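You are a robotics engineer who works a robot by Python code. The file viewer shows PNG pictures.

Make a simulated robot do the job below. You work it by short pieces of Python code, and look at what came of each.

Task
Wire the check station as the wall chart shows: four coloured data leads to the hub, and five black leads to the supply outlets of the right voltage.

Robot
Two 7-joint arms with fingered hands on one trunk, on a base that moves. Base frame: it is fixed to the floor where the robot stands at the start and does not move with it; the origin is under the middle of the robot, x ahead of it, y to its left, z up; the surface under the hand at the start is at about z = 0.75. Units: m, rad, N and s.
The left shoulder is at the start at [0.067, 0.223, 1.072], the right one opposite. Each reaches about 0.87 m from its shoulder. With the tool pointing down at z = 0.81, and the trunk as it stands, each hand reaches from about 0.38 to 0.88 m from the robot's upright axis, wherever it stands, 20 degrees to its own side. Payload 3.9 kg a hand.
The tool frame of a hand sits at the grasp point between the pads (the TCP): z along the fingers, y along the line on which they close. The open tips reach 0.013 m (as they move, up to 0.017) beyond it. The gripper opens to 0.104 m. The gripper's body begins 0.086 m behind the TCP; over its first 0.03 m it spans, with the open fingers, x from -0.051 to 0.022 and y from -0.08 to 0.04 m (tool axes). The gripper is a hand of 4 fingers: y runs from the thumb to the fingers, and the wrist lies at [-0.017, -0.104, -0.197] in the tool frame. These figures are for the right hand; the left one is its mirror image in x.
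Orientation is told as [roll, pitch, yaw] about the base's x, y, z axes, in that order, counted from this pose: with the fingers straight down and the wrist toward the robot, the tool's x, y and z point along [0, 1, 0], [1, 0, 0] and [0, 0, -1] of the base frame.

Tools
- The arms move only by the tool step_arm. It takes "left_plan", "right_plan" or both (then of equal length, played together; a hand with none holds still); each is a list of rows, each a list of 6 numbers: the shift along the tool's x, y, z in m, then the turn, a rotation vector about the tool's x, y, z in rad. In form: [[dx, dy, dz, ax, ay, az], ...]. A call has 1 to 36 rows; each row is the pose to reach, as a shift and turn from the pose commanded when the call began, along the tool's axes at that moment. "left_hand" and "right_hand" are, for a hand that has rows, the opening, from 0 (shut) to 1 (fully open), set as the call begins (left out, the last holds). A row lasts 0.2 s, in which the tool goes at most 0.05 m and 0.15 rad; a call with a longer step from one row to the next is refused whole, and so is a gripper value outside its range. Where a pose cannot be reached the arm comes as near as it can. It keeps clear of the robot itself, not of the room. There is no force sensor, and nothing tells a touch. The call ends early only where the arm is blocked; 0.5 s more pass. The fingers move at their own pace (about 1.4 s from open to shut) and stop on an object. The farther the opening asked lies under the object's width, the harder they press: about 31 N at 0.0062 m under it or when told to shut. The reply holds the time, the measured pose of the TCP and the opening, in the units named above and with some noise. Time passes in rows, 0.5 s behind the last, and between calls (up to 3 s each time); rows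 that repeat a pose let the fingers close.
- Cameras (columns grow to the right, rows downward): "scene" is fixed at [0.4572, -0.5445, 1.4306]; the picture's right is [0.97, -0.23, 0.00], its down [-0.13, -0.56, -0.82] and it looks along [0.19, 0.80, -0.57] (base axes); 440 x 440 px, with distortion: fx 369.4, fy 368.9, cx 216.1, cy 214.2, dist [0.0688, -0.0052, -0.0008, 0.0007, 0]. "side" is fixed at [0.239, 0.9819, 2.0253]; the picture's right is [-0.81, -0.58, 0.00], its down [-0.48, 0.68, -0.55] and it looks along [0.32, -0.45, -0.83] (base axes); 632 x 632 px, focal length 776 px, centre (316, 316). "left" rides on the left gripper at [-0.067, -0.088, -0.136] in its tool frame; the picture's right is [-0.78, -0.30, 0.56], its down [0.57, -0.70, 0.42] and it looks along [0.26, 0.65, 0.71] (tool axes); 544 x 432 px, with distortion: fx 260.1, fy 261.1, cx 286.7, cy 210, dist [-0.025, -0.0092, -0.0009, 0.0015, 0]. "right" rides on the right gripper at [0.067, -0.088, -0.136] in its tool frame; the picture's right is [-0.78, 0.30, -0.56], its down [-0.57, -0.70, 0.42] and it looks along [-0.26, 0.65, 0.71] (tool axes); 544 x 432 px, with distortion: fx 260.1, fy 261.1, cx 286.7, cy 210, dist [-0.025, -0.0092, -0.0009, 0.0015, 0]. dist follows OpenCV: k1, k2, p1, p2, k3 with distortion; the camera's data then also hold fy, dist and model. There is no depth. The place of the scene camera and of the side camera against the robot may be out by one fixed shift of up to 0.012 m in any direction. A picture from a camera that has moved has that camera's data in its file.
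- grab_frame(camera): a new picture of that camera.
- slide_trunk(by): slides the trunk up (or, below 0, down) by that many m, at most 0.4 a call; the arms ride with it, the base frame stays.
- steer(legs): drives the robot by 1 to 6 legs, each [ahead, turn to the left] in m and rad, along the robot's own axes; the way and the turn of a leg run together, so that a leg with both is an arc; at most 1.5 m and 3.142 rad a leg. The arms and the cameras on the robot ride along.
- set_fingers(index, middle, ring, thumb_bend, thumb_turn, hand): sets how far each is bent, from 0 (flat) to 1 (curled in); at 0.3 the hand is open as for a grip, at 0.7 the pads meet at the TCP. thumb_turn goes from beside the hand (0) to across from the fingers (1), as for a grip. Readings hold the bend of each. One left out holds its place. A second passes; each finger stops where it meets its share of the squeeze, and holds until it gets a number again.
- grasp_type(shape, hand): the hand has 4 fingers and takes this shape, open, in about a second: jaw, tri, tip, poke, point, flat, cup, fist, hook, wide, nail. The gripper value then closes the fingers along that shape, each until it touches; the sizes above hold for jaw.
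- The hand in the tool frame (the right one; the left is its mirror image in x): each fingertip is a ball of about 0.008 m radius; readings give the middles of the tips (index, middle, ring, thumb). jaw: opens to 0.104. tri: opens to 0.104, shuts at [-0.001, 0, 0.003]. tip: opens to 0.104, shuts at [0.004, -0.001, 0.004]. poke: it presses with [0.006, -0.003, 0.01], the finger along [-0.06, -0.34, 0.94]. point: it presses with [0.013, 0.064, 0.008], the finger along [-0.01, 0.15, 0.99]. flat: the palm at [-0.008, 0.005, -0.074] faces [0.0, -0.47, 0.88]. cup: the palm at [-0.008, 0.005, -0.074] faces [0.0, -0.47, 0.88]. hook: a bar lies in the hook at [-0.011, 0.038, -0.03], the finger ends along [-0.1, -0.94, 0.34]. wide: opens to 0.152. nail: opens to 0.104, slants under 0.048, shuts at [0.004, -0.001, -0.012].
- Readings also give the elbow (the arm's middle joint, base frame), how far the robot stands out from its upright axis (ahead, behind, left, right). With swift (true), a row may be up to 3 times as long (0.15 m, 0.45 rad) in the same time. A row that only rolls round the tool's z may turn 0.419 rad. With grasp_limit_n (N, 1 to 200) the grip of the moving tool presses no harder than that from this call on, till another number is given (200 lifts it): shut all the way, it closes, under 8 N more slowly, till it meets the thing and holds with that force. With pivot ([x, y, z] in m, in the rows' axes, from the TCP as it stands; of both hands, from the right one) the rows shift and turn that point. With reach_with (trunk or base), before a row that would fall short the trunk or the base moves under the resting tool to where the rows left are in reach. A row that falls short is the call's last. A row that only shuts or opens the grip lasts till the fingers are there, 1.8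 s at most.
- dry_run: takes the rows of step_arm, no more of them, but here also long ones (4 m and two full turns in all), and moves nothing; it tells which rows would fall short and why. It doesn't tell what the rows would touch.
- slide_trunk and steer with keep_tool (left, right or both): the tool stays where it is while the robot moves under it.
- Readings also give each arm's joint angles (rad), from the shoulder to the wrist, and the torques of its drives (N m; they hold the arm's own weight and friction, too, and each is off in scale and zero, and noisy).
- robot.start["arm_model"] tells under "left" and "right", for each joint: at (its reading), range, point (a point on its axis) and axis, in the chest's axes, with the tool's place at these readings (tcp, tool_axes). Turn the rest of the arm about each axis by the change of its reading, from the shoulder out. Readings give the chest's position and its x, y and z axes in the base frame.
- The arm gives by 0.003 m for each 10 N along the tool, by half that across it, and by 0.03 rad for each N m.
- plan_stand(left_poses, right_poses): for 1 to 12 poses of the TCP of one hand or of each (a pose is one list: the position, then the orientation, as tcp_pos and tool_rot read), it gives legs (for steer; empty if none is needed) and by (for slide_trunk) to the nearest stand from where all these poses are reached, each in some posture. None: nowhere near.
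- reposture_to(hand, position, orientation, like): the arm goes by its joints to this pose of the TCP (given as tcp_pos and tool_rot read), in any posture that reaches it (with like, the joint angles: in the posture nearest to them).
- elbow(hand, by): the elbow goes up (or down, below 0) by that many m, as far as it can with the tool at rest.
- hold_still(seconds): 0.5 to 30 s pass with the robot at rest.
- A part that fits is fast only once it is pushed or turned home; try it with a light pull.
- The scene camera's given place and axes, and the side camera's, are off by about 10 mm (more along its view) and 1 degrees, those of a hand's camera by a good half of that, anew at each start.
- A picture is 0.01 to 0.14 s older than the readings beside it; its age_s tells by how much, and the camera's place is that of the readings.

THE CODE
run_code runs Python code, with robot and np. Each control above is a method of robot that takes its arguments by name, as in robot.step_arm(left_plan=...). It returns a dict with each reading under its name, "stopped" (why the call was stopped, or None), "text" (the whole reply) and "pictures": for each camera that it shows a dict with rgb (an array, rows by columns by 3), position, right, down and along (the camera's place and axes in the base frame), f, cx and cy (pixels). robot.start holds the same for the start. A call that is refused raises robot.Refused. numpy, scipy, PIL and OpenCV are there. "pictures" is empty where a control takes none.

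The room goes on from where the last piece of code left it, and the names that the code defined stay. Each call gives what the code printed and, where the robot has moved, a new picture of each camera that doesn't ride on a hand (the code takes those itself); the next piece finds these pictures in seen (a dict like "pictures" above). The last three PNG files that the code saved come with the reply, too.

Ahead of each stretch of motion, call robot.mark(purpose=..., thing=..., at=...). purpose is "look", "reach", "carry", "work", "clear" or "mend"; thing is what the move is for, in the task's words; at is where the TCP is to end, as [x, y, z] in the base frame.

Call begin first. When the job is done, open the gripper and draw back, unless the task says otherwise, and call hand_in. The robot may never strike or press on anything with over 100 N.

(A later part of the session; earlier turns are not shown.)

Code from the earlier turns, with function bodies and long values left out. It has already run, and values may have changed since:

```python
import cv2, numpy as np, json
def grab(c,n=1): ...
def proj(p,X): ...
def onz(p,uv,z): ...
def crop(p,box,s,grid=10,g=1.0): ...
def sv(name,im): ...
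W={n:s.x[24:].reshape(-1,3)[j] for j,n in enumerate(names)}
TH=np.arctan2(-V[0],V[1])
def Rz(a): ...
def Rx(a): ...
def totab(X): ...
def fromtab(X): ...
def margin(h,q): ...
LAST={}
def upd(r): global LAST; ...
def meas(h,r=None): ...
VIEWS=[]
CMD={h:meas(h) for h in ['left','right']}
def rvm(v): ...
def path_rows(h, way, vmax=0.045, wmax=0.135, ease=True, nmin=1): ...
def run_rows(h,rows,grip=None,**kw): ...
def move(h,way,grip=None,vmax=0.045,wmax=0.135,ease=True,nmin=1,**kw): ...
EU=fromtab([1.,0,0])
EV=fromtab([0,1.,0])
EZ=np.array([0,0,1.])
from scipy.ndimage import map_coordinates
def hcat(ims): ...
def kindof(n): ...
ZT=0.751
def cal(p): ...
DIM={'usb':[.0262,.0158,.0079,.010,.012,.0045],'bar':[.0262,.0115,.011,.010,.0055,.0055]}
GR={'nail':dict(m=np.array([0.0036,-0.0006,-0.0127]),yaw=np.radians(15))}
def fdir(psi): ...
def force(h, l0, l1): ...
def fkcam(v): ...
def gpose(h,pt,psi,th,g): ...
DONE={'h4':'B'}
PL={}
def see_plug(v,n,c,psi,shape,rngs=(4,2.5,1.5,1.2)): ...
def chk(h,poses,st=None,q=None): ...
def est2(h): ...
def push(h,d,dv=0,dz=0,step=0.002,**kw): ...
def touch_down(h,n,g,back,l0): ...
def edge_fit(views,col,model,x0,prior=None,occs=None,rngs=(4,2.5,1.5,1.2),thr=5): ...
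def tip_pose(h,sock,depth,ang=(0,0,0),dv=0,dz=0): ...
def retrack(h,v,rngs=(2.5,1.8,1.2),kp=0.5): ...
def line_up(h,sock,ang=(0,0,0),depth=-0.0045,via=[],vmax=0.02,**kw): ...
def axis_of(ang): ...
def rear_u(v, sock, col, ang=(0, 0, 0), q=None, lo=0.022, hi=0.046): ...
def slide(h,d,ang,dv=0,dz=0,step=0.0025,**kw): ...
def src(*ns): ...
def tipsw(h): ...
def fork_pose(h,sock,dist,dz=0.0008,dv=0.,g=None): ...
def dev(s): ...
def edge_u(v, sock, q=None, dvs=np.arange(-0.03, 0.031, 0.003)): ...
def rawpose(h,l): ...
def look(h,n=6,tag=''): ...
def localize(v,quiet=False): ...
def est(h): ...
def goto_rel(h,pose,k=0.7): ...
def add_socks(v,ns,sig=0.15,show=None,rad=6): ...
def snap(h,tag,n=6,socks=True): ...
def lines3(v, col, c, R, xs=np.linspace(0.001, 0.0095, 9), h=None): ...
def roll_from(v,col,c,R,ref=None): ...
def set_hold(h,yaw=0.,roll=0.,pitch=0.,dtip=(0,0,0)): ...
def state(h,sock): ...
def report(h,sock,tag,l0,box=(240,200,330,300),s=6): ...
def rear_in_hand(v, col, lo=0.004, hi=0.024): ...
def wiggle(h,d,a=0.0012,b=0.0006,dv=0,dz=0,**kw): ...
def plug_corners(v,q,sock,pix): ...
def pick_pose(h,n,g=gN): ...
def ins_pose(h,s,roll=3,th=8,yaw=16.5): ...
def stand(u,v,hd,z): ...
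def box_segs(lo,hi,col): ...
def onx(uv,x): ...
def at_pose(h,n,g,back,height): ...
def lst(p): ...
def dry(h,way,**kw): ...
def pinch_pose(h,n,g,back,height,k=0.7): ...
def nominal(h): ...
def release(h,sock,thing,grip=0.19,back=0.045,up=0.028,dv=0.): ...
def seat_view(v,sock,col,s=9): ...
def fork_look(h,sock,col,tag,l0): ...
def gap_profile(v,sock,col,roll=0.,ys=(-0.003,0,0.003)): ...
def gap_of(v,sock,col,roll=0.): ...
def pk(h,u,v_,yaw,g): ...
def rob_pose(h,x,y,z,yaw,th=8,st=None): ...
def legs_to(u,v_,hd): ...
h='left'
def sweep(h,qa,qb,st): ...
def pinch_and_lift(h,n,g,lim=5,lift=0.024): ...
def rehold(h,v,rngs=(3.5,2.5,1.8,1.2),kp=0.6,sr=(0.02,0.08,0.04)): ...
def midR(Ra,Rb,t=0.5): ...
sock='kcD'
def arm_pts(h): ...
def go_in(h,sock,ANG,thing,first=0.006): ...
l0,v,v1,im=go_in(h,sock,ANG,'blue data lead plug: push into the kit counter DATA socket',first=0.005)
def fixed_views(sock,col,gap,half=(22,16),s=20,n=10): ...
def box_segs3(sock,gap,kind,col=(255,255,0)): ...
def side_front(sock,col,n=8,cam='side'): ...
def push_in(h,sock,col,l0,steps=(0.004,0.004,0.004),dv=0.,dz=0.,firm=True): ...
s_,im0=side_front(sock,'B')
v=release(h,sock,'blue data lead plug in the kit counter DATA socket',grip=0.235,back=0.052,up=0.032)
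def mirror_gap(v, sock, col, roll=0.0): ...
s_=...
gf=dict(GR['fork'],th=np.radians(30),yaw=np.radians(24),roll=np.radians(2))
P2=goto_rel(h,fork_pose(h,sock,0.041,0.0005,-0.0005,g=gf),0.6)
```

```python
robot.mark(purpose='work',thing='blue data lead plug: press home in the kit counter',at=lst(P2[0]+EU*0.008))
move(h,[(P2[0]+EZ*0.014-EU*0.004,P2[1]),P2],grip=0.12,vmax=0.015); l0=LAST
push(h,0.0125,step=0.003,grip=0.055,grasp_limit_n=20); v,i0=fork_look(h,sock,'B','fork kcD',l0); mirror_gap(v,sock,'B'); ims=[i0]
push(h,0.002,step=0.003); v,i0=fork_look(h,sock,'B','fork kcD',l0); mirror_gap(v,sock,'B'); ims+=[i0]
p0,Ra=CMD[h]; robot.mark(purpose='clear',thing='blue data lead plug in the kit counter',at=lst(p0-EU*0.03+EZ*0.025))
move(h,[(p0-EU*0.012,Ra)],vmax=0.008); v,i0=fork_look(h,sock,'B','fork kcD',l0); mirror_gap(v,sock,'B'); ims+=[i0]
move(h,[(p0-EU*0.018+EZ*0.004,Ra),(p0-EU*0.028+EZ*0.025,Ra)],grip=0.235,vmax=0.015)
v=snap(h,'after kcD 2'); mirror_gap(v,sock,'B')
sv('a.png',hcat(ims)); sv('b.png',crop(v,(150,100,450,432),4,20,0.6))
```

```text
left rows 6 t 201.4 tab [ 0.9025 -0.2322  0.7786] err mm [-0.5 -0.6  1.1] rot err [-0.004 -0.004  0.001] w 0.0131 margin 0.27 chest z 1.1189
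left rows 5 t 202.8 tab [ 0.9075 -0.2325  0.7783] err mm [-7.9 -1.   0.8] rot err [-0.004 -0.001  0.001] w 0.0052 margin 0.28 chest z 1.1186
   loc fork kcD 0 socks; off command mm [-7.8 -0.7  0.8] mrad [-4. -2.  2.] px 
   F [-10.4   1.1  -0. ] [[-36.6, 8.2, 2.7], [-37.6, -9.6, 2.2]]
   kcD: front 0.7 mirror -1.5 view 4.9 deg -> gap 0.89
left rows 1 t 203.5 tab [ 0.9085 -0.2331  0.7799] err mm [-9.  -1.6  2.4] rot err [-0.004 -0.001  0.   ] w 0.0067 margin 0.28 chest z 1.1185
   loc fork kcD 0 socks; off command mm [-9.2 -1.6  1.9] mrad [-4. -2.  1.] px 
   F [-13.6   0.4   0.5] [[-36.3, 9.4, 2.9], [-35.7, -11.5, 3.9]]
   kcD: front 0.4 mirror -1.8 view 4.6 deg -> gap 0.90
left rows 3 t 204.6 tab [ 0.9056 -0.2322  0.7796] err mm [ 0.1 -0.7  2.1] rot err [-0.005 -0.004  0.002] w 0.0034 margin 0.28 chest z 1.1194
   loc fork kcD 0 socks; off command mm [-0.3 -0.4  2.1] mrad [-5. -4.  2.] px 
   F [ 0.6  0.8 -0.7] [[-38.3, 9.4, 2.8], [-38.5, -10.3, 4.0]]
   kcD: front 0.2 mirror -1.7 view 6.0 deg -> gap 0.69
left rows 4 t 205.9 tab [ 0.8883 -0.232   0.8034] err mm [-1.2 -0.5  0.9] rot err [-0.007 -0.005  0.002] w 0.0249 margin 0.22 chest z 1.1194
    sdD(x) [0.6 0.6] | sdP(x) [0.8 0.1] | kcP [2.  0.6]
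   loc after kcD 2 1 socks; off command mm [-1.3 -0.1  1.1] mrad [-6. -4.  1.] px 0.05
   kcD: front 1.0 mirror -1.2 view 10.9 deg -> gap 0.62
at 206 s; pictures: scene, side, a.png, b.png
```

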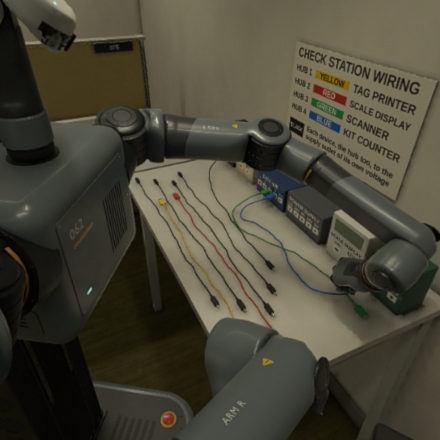

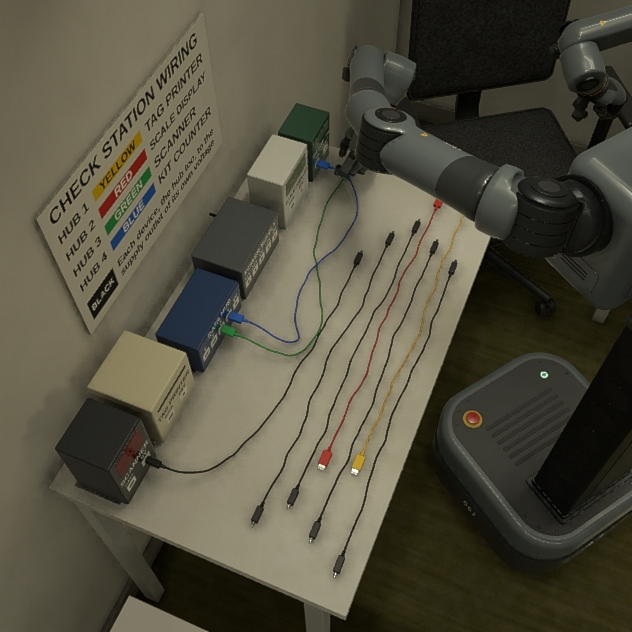

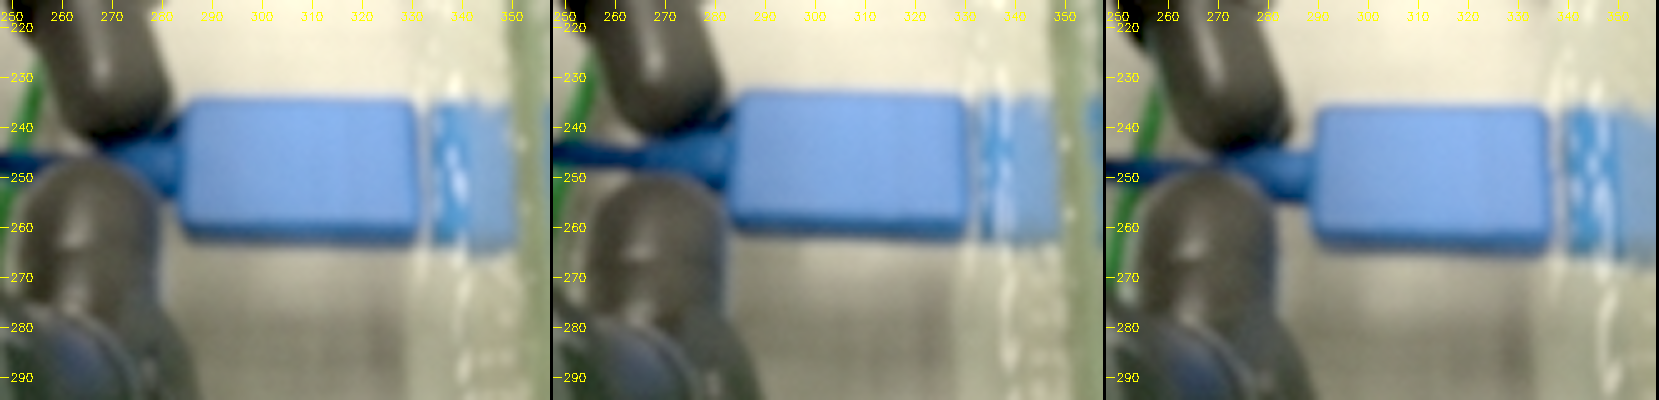

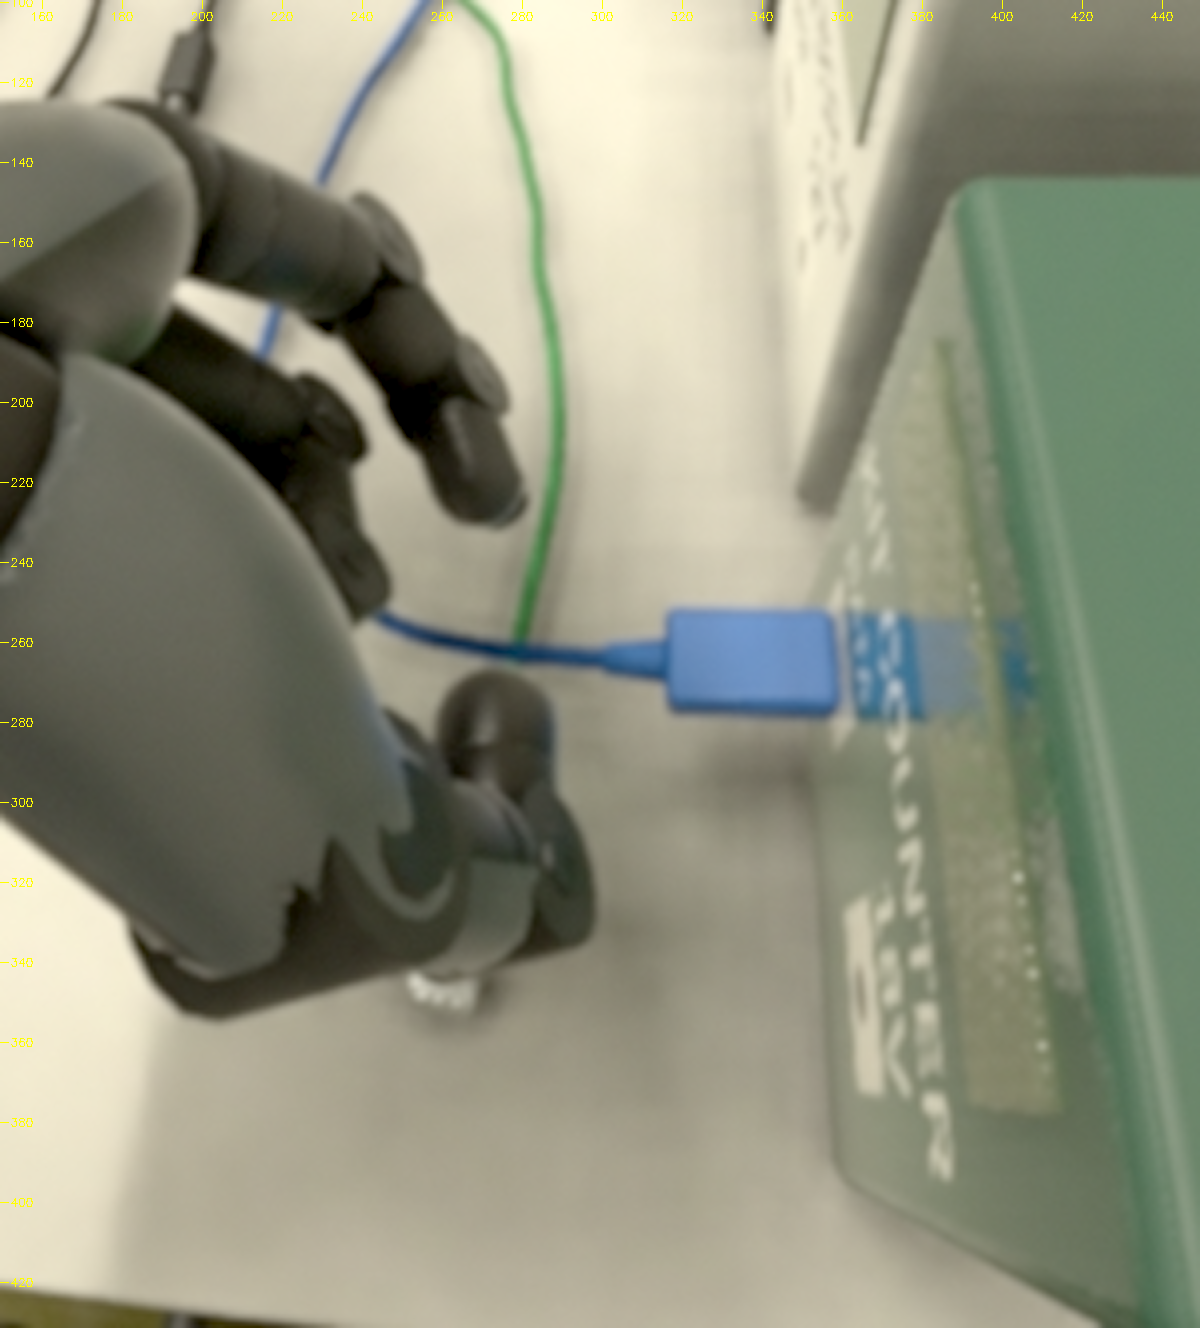

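```python
def move2(wl,wr,gl=None,gr=None,vmax=0.045,wmax=0.135,nmin=1,**kw):
    n_=max(len(path_rows('left',wl,vmax,wmax)),len(path_rows('right',wr,vmax,wmax)),nmin)
    while True:
        rl,rr=path_rows('left',wl,vmax,wmax,True,n_),path_rows('right',wr,vmax,wmax,True,n_)
        if len(rl)==len(rr): break
        n_=max(len(rl),len(rr))
    a=dict(left_plan=rl,right_plan=rr)
    if gl is not None: a['left_hand']=float(gl)
    if gr is not None: a['right_hand']=float(gr)
    if kw.pop('dry',False): r=robot.dry_run(left_plan=rl,right_plan=rr); print(n_,r['text'][:600]); return r
    r=upd(robot.step_arm(**a,**kw))
    for hh,rows in (('left',rl),('right',rr)):
        p0,Ra=CMD[hh]; l=np.array(rows[-1]); CMD[hh]=(p0+Ra@l[:3],Ra@rvm(l[3:])); pm,Rm=meas(hh)
        print(hh,'rows',len(rows),'t',r['clock'],'tab',np.round(totab(pm),4),'err mm',np.round(totab(pm-CMD[hh][0])*1e3,1),'margin',round(margin(hh,np.array(r[hh+'_joint angles'])),2))
    return r
gR=dict(GR['usb'],th=np.radians(14),roll=np.radians(7),yaw=np.radians(22),press=0.0078)
def rev_pose(n,height,du=-0.002):
    c,psi=PL[n]; pt=c+0.0075*fdir(psi)+EU*du; pt[2]=ZT+height; return gpose('right',pt,psi+np.pi,gR['th'],gR)
Pp=rev_pose('Gr',0.03); Pm=(fromtab([0.74,-0.36,0.86]),midR(CMD['right'][1],Pp[1],0.8)); Pm2=(Pp[0]+EZ*0.02-EU*0.03-EV*0.025,Pp[1])
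Pw=gpose('left',fromtab([0.78,-0.05,0.88]),TH-np.radians(75),np.radians(12),GR['usb'])
wl=[(CMD['left'][0]+EZ*0.05-EU*0.04+EV*0.03,midR(CMD['left'][1],Pw[1],0.2)),Pw,Pw]; wr=[Pm,Pm2,Pp]
print(chk('right',wr+[rev_pose('Gr',0.007)]),chk('left',wl))
_=move2(wl,wr,dry=True)
```

```text
[0.75, 0.77, 0.59, 0.55] [0.37, 0.11, 0.11]
19 every row is in reach
left fingertips at the last pose, as now bent (base frame): [[0.79, 0.138, 0.88], [0.755, 0.142, 0.909], [0.738, 0.154, 0.913], [0.755, 0.116, 0.879]]
right fingertips at the last pose, as now bent (base frame): [[0.933, -0.046, 0.781], [0.912, -0.074, 0.808], [0.908, -0.094, 0.81], [0.897, -0.054, 0.778]]
at 206 s; pictures: scene, side
```

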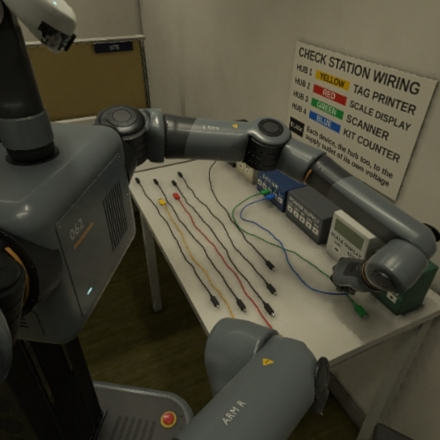

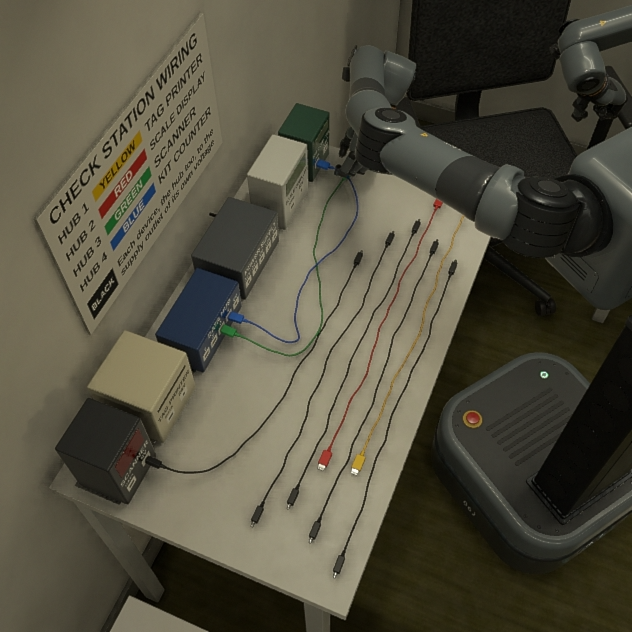

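```python
Pw=gpose('left',fromtab([0.81,-0.02,0.90]),TH-np.radians(62),np.radians(12),GR['usb'])
wl=[(CMD['left'][0]+EZ*0.05-EU*0.04+EV*0.06,midR(CMD['left'][1],Pw[1],0.4)),Pw,Pw]; print(chk('left',wl))
robot.mark(purpose='reach',thing='green data lead, right plug, from under the blue lead',at=lst(rev_pose('Gr',0.007)[0]))
move2(wl,wr,gr=0.21)
h='right'; v=snap(h,'pre Gr rev'); c,psi,im=see_plug(v,'Gr',*PL['Gr'],'nail',rngs=(8,6,4,2.5,1.5,1.2)); l0=LAST
sv('a.png',hcat([im,crop(v,(170,100,420,350),5,20,0.6)]))
```

```text
[0.39, 0.2, 0.2]
left rows 19 t 210.1 tab [ 0.8108 -0.0174  0.8868] err mm [-0.3 -0.1 -0.1] margin 0.19
right rows 19 t 210.1 tab [ 0.8822 -0.2554  0.7672] err mm [ 2.2 -0.5  0.4] margin 0.59
    sdD [2.1 1.1] | sdP [1.8 1.2]
   loc pre Gr rev 2 socks; off command mm [ 1.1 -0.  -0.2] mrad [1. 2. 0.] px 0.04
   plug Gr [ 0.8777 -0.246   0.7538] moved [-0.6  0.1] yaw -75.9 (26, 0.35, [4.4, -2.1]) tips [[13.6, 19.2, 26.8], [3.5, -17.9, 25.0]]
at 210 s; pictures: scene, side, a.png
```

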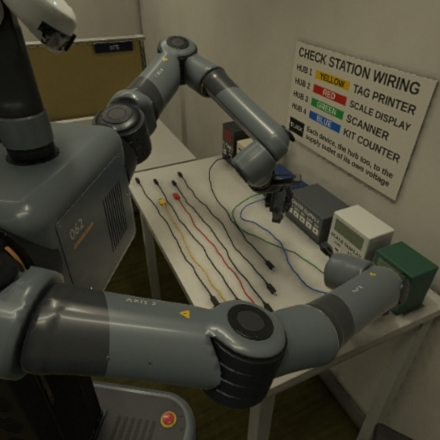

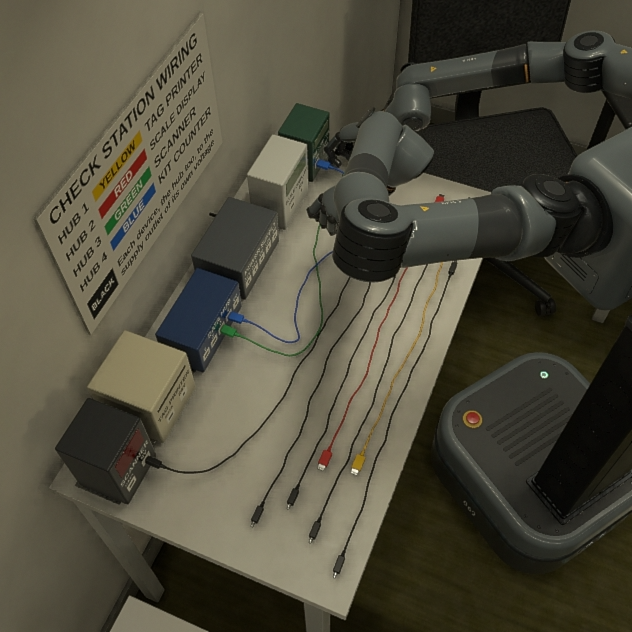

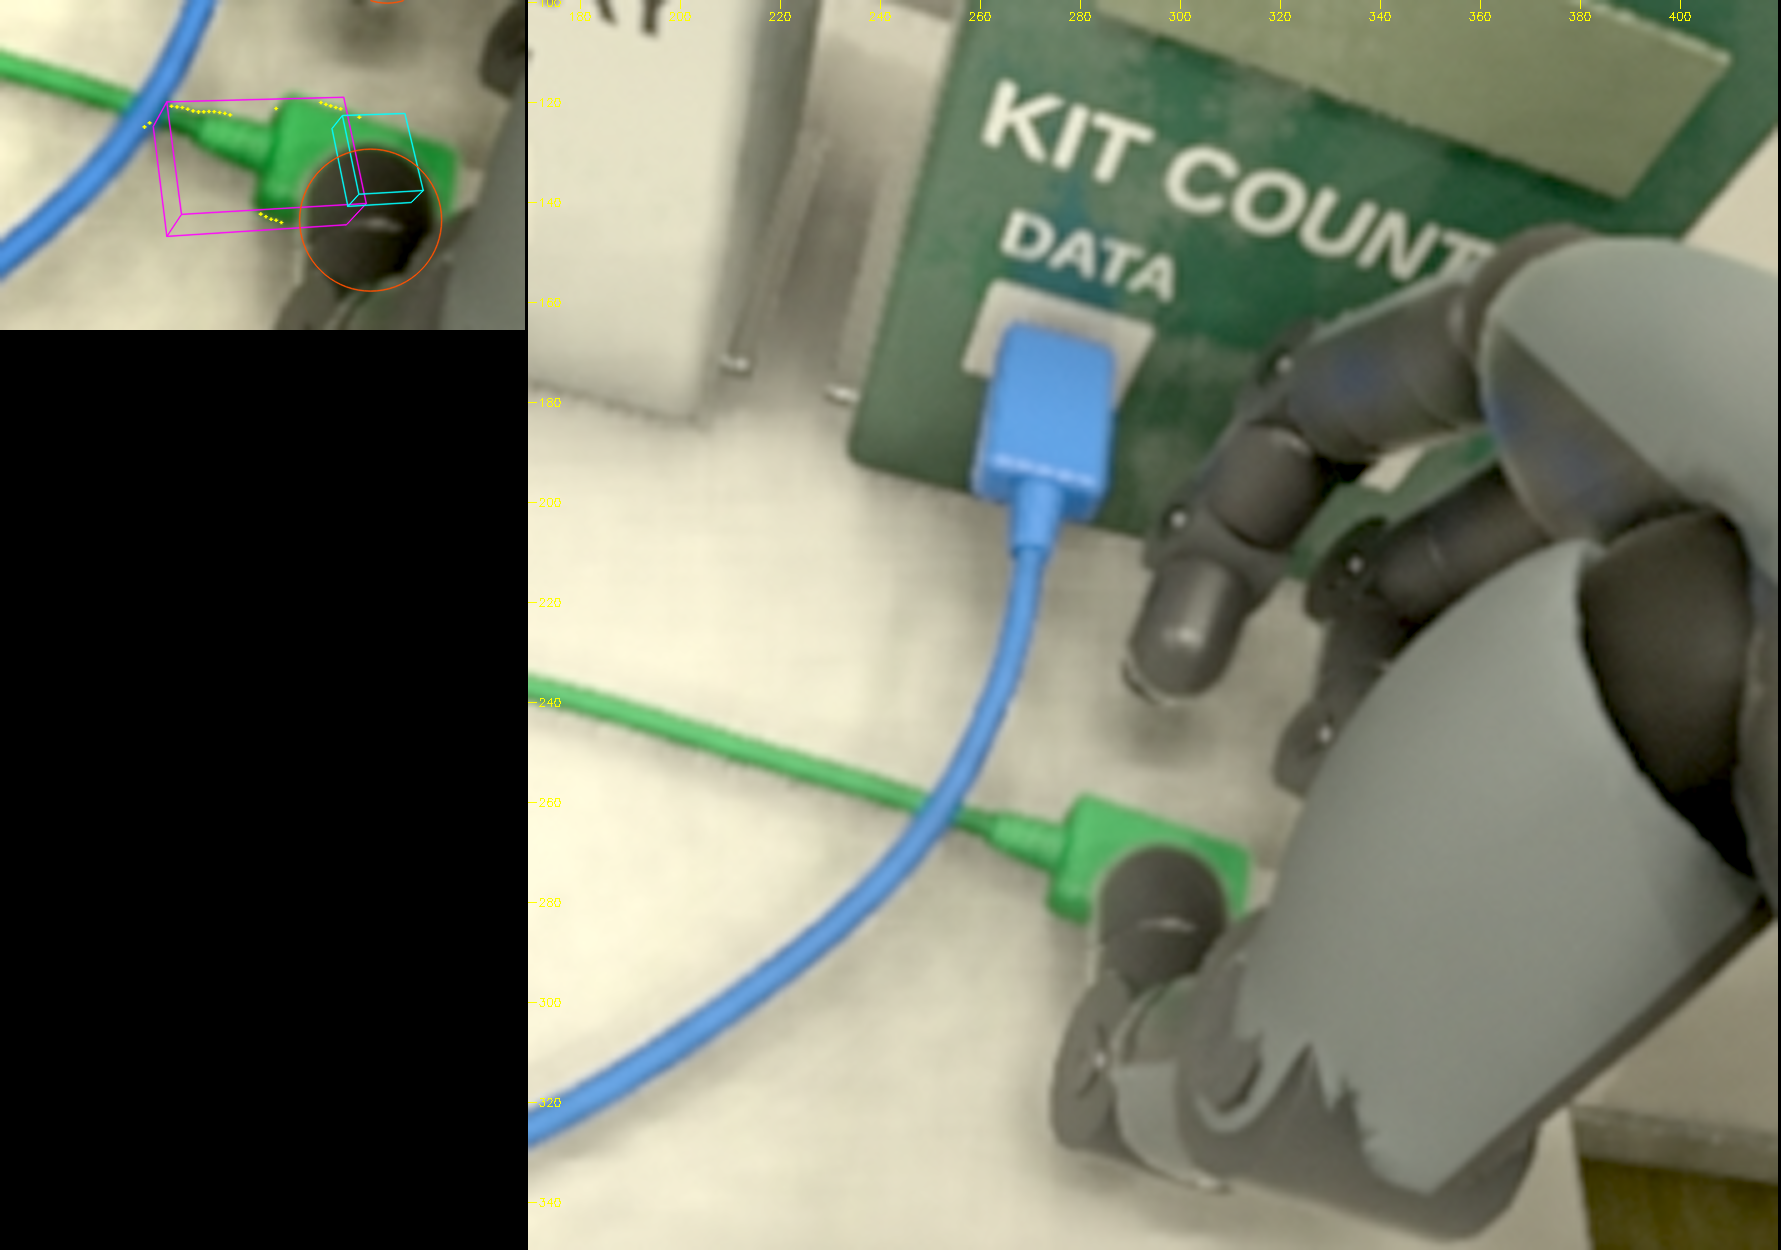

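```python
q=cal(v); a_,b_=onz(q,[(279,268),(312,278.5)],ZT+0.008); c0=(a_+b_)/2; c0[2]=ZT+0.004; psi0=np.arctan2(*(b_-a_)[[1,0]])
c,psi,im1=see_plug(v,'Gr',c0,psi0,'nail',rngs=(4,2.5,1.5,1.2))
gR['yaw']=np.radians(17)
P=goto_rel(h,rev_pose('Gr',gR['press'],du=-0.001)); 
move(h,[(P[0]+EZ*0.012,P[1]),P],vmax=0.008); print('   force',force(h,l0,LAST))
v=snap(h,'down Gr rev',4); c,psi,im=see_plug(v,'Gr',*PL['Gr'],'nail')
sv('a.png',hcat([im1,im,crop(v,(220,150,370,330),4,20,0.6)]))
```

```text
plug Gr [ 0.8783 -0.2609  0.7538] moved [ 0.1 -0.2] yaw -97.6 (53, 0.05, [0.8, 0.6]) tips [[-9.1, 20.4, 26.8], [-4.7, -17.9, 25.0]]
right rows 6 t 211.7 tab [ 0.8798 -0.2711  0.7471] err mm [ 1.3 -1.   2.3] rot err [ 0.005 -0.001 -0.001] w 0.0229 margin 0.58 chest z 1.1194
   force [-1.7  0.4  6.3]
    sdP [1. 0.]
   loc down Gr rev 1 socks; off command mm [ 0.9 -1.1  1.4] mrad [ 4. -2. -0.] px 0.01
   plug Gr [ 0.8789 -0.261   0.7538] moved [ 0.6 -0.2] yaw -96.8 (85, 0.05, [1.0, 0.6]) tips [[10.6, 19.9, 7.0], [8.2, -18.8, 5.4]]
at 212 s; pictures: scene, side, a.png
```

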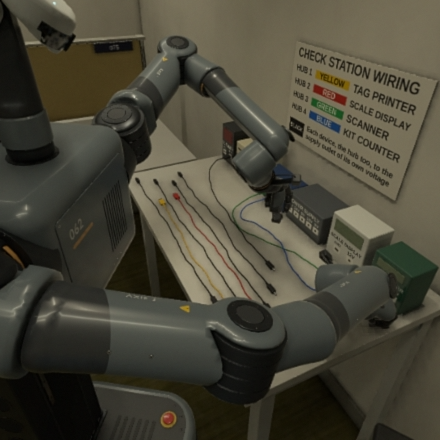

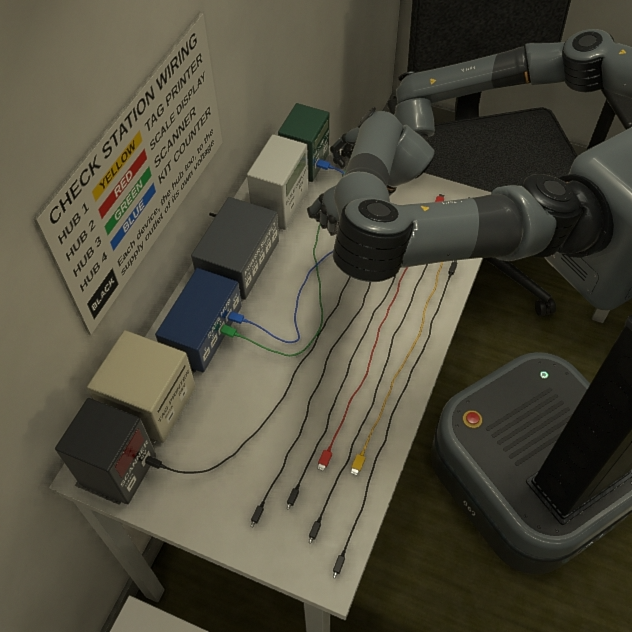

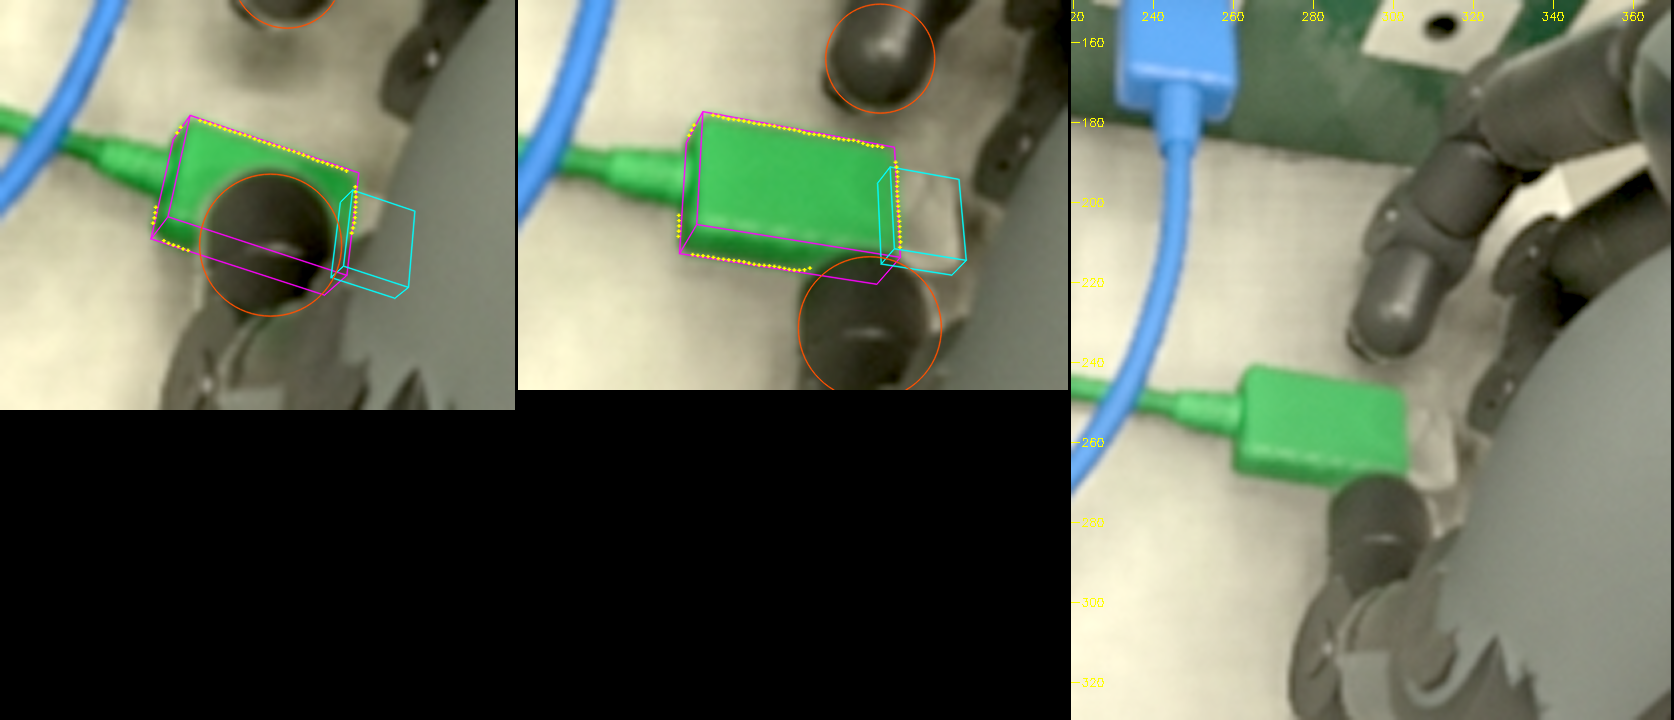

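```python
c,psi=PL['Gr']; dest=fromtab([0.775,-0.258,c[2]]); dpsi=TH-np.radians(104)-psi
p0,Ra=CMD[h]; Rn=Rz(dpsi); Pd=(dest+Rn@(p0-c)+EZ*0.002,Rn@Ra)
robot.mark(purpose='carry',thing='green data lead, right plug: out from under the blue lead',at=lst(Pd[0]))
run_rows(h,[[0.]*6],grip=0,grasp_limit_n=6)
move(h,[(p0+EZ*0.008-EU*0.004,Ra),(0.5*(p0+Pd[0])+EZ*0.008-EV*0.008,midR(Ra,Pd[1])),(Pd[0]+EZ*0.006+EU*0.004,Pd[1]),Pd],vmax=0.018)
v=snap(h,'laid Gr'); c,psi,im=see_plug(v,'Gr',dest,psi+dpsi,'nail',rngs=(8,6,4,2.5,1.5,1.2))
sv('a.png',hcat([im,crop(v,(100,100,400,400),4,20,0.6)]))
```

```text
right rows 1 t 213.0 tab [ 0.8796 -0.2706  0.747 ] err mm [ 1.2 -0.4  2.2] rot err [ 0.005 -0.001 -0.001] w 0.014 margin 0.59 chest z 1.1193
right rows 8 t 215.1 tab [ 0.7738 -0.2678  0.7466] err mm [ 0.3 -0.8 -0.2] rot err [ 0.006 -0.005  0.004] w 0.0131 margin 0.41 chest z 1.1193
    sdP [0.9 0. ] | kcP [-0.6 -0.2]
   loc laid Gr 2 socks; off command mm [ 0.1 -0.2 -0.1] mrad [ 5. -5.  4.] px 0.13
   plug Gr [ 0.7752 -0.2575  0.7538] moved [0.2 0.5] yaw -104.8 (61, 0.06, [1.1, 0.6]) tips [[8.4, 13.1, 6.9], [8.1, -15.1, 5.0]]
at 215 s; pictures: scene, side, a.png
```

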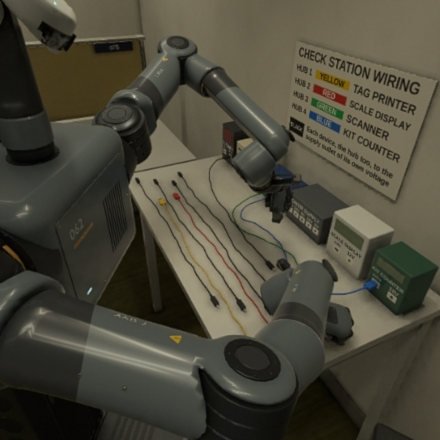

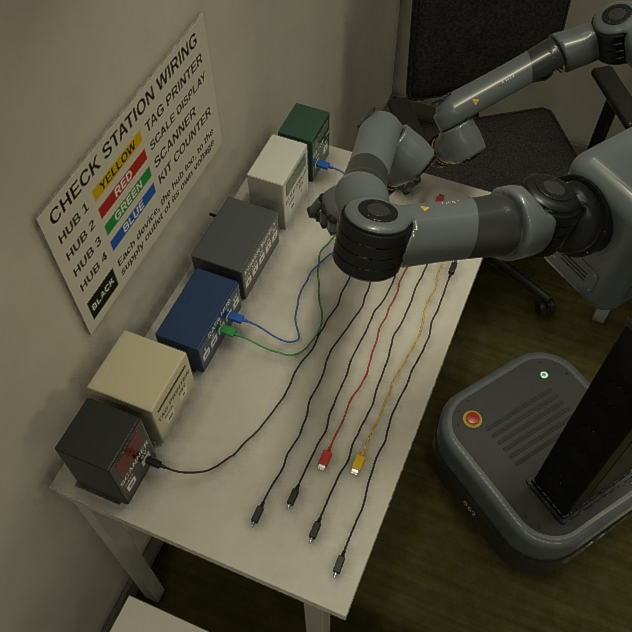

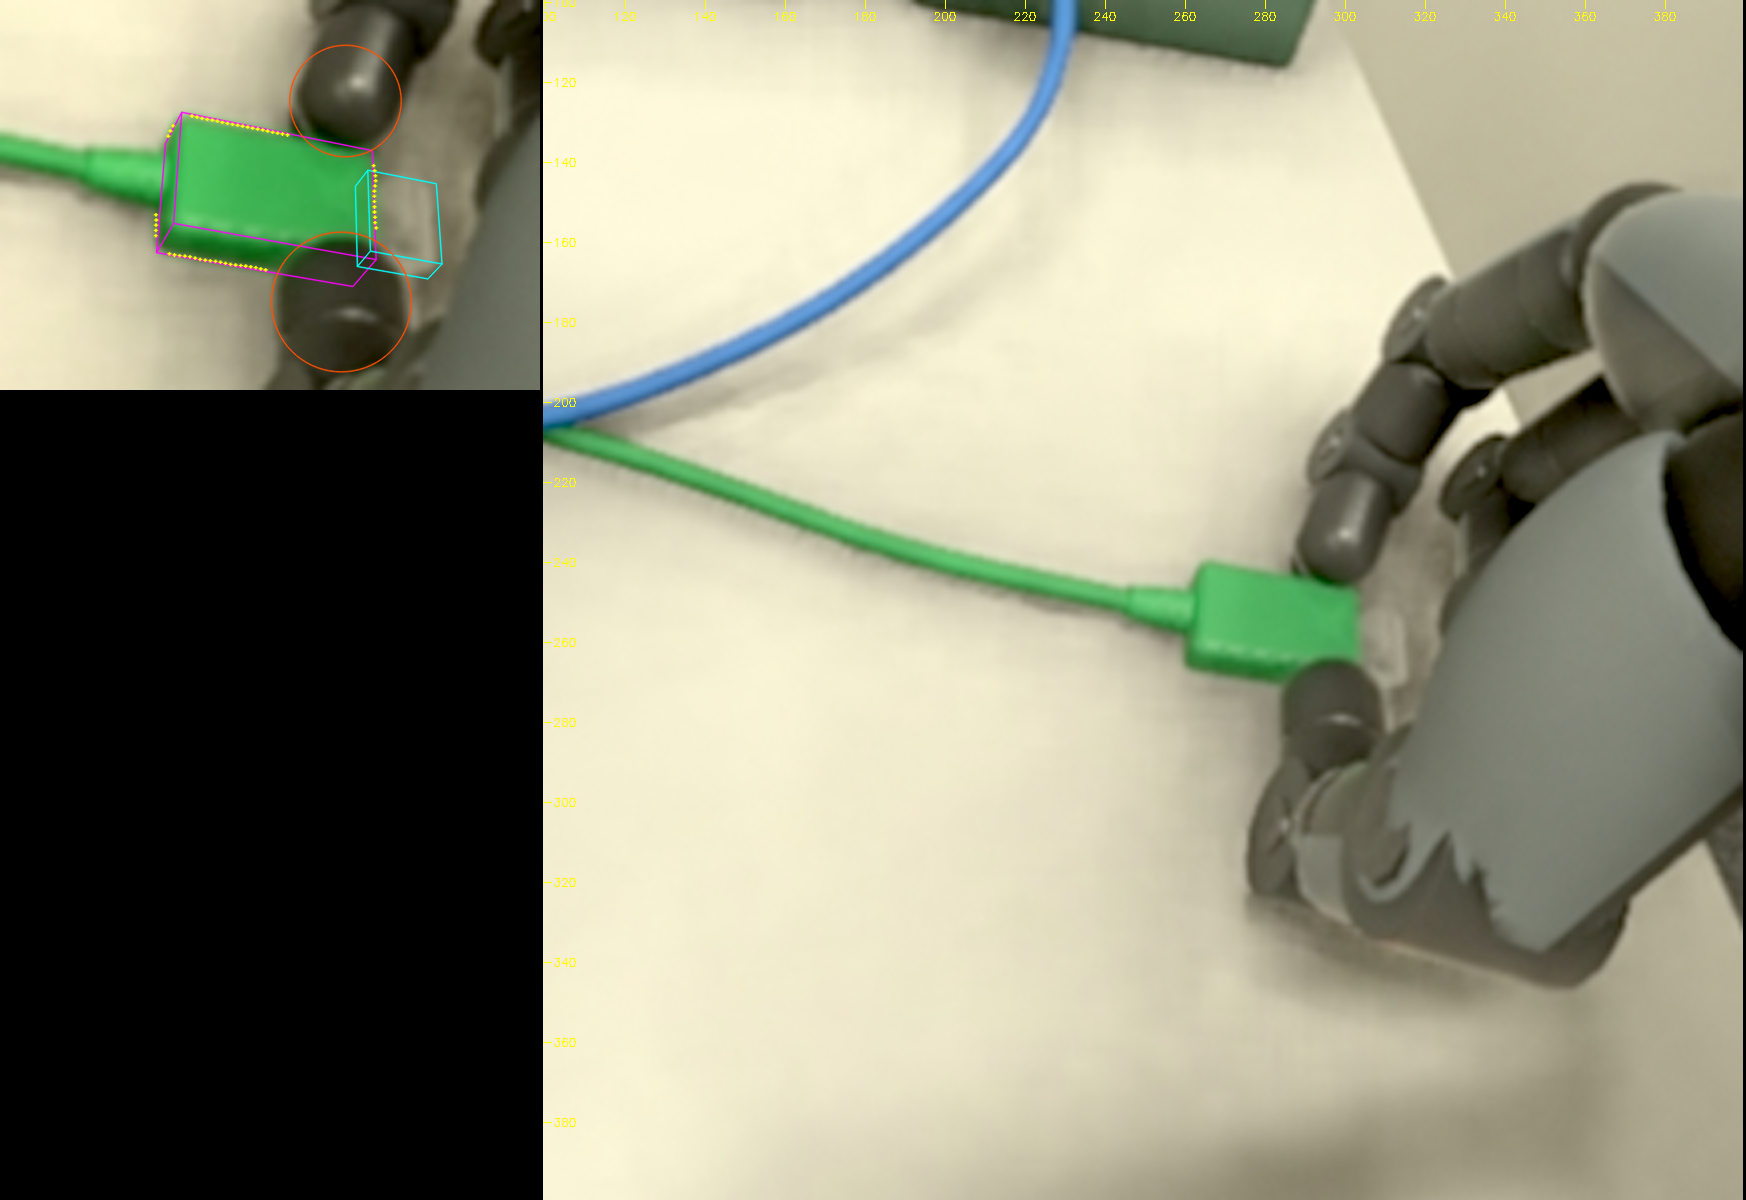

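```python
g=GR['usb']; c,psi=PL['Gr']
for yaw in (-105,-95,-85):
    PL['Gr']=(c,TH+np.radians(yaw)); print(yaw,chk('left',[at_pose('left','Gr',g,0.009,0.06),at_pose('left','Gr',g,0.009,0.007)]))
PL['Gr']=(c,psi)
Pp=at_pose('left','Gr',g,0.009,0.028)
Pk=rob_pose('right',0.42,-0.30,-0.25,20)
wr=[(CMD['right'][0]+EZ*0.05-EV*0.03,CMD['right'][1]),(fromtab([0.62,-0.45,0.85]),midR(CMD['right'][1],Pk[1],0.45)),Pk]
wl=[CMD['left'],(fromtab([0.79,-0.16,0.86]),midR(CMD['left'][1],Pp[1],0.7)),Pp]
print(chk('right',wr)); _=move2(wl,wr,dry=True)
```

```text
-105 [0.54, 0.43]
-95 [0.58, 0.53]
-85 [0.63, 0.63]
[0.59, 0.47, 0.28]
15 every row is in reach
left fingertips at the last pose, as now bent (base frame): [[0.835, -0.068, 0.779], [0.808, -0.047, 0.808], [0.799, -0.028, 0.811], [0.795, -0.07, 0.778]]
right fingertips at the last pose, as now bent (base frame): [[0.546, -0.454, 0.869], [0.528, -0.432, 0.906], [0.509, -0.423, 0.911], [0.548, -0.425, 0.868]]
at 215 s; pictures: scene, side
```

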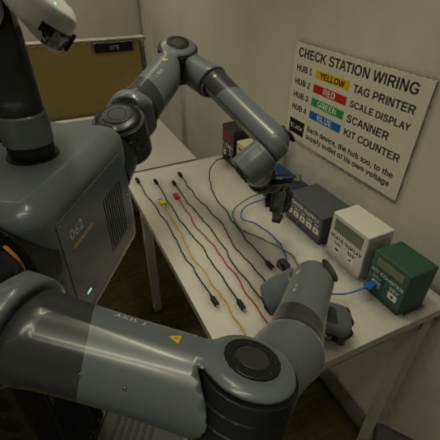

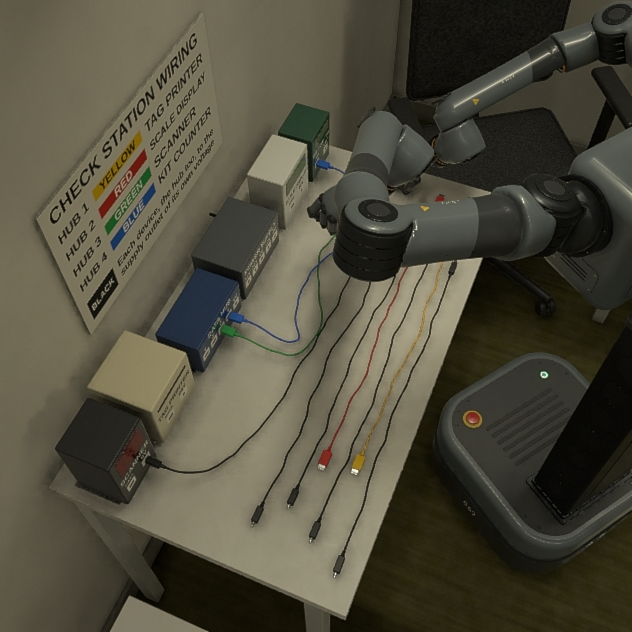

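```python
print(lst(wl[-1][0]), lst(wr[-1][0]), len(wl), len(wr))
g=GR['usb']
robot.mark(purpose='clear',thing='green data lead',at=lst(wr[-1][0]))
run_rows('right',[[0.]*6],grip=0.22)
robot.mark(purpose='reach',thing='green data lead, free plug',at=lst(wl[-1][0]))
move2(wl,wr)
h='left'; n='Gr'
v=snap(h,'over Gr')
c,psi,im=see_plug(v,n,*PL[n],'nail',rngs=(6,4,2.5,1.5,1.2))
sv(im,'a.png'); sv(v['rgb'],'b.png')
```

```text
[0.8158567357806943, -0.0653612090103124, 0.7647551891536314] [0.5422933941435757, -0.4398129670920499, 0.8563761015709953] 3 3
right rows 1 t 216.3 tab [ 0.7742 -0.2683  0.7467] err mm [ 0.7 -1.3 -0.1] rot err [ 0.006 -0.005  0.004] w 0.0241 margin 0.41 chest z 1.1193
left rows 15 t 219.7 tab [ 0.7789 -0.2487  0.766 ] err mm [-1.3 -1.2  1.2] margin 0.47
right rows 15 t 219.7 tab [ 0.4297 -0.5524  0.8552] err mm [ 0.4 -1.7 -1.2] margin 0.28
    kcP [-0.8 -0.1]
   loc over Gr 1 socks; off command mm [-1.1 -1.1  1.3] mrad [-1. -1.  5.] px 0.02
   plug Gr [ 0.7758 -0.2579  0.7538] moved [ 0.7 -0.4] yaw -107.7 (77, 0.04, [1.1, 0.5]) tips [[-10.2, 20.7, 26.0], [-4.5, -20.3, 25.4]]
Traceback (most recent call last):
  File "code160", line 10, in <module>
    sv(im,'a.png'); sv(v['rgb'],'b.png')
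    ~~^^^^^^^^^^^^
  File "code2", line 45, in sv
    def sv(name,im): Image.fromarray(im).save(name)
                     ~~~~~~~~~~~~~~~^^^^
AttributeError: 'str' object has no attribute '__array_interface__'
at 220 s; pictures: scene, side
```

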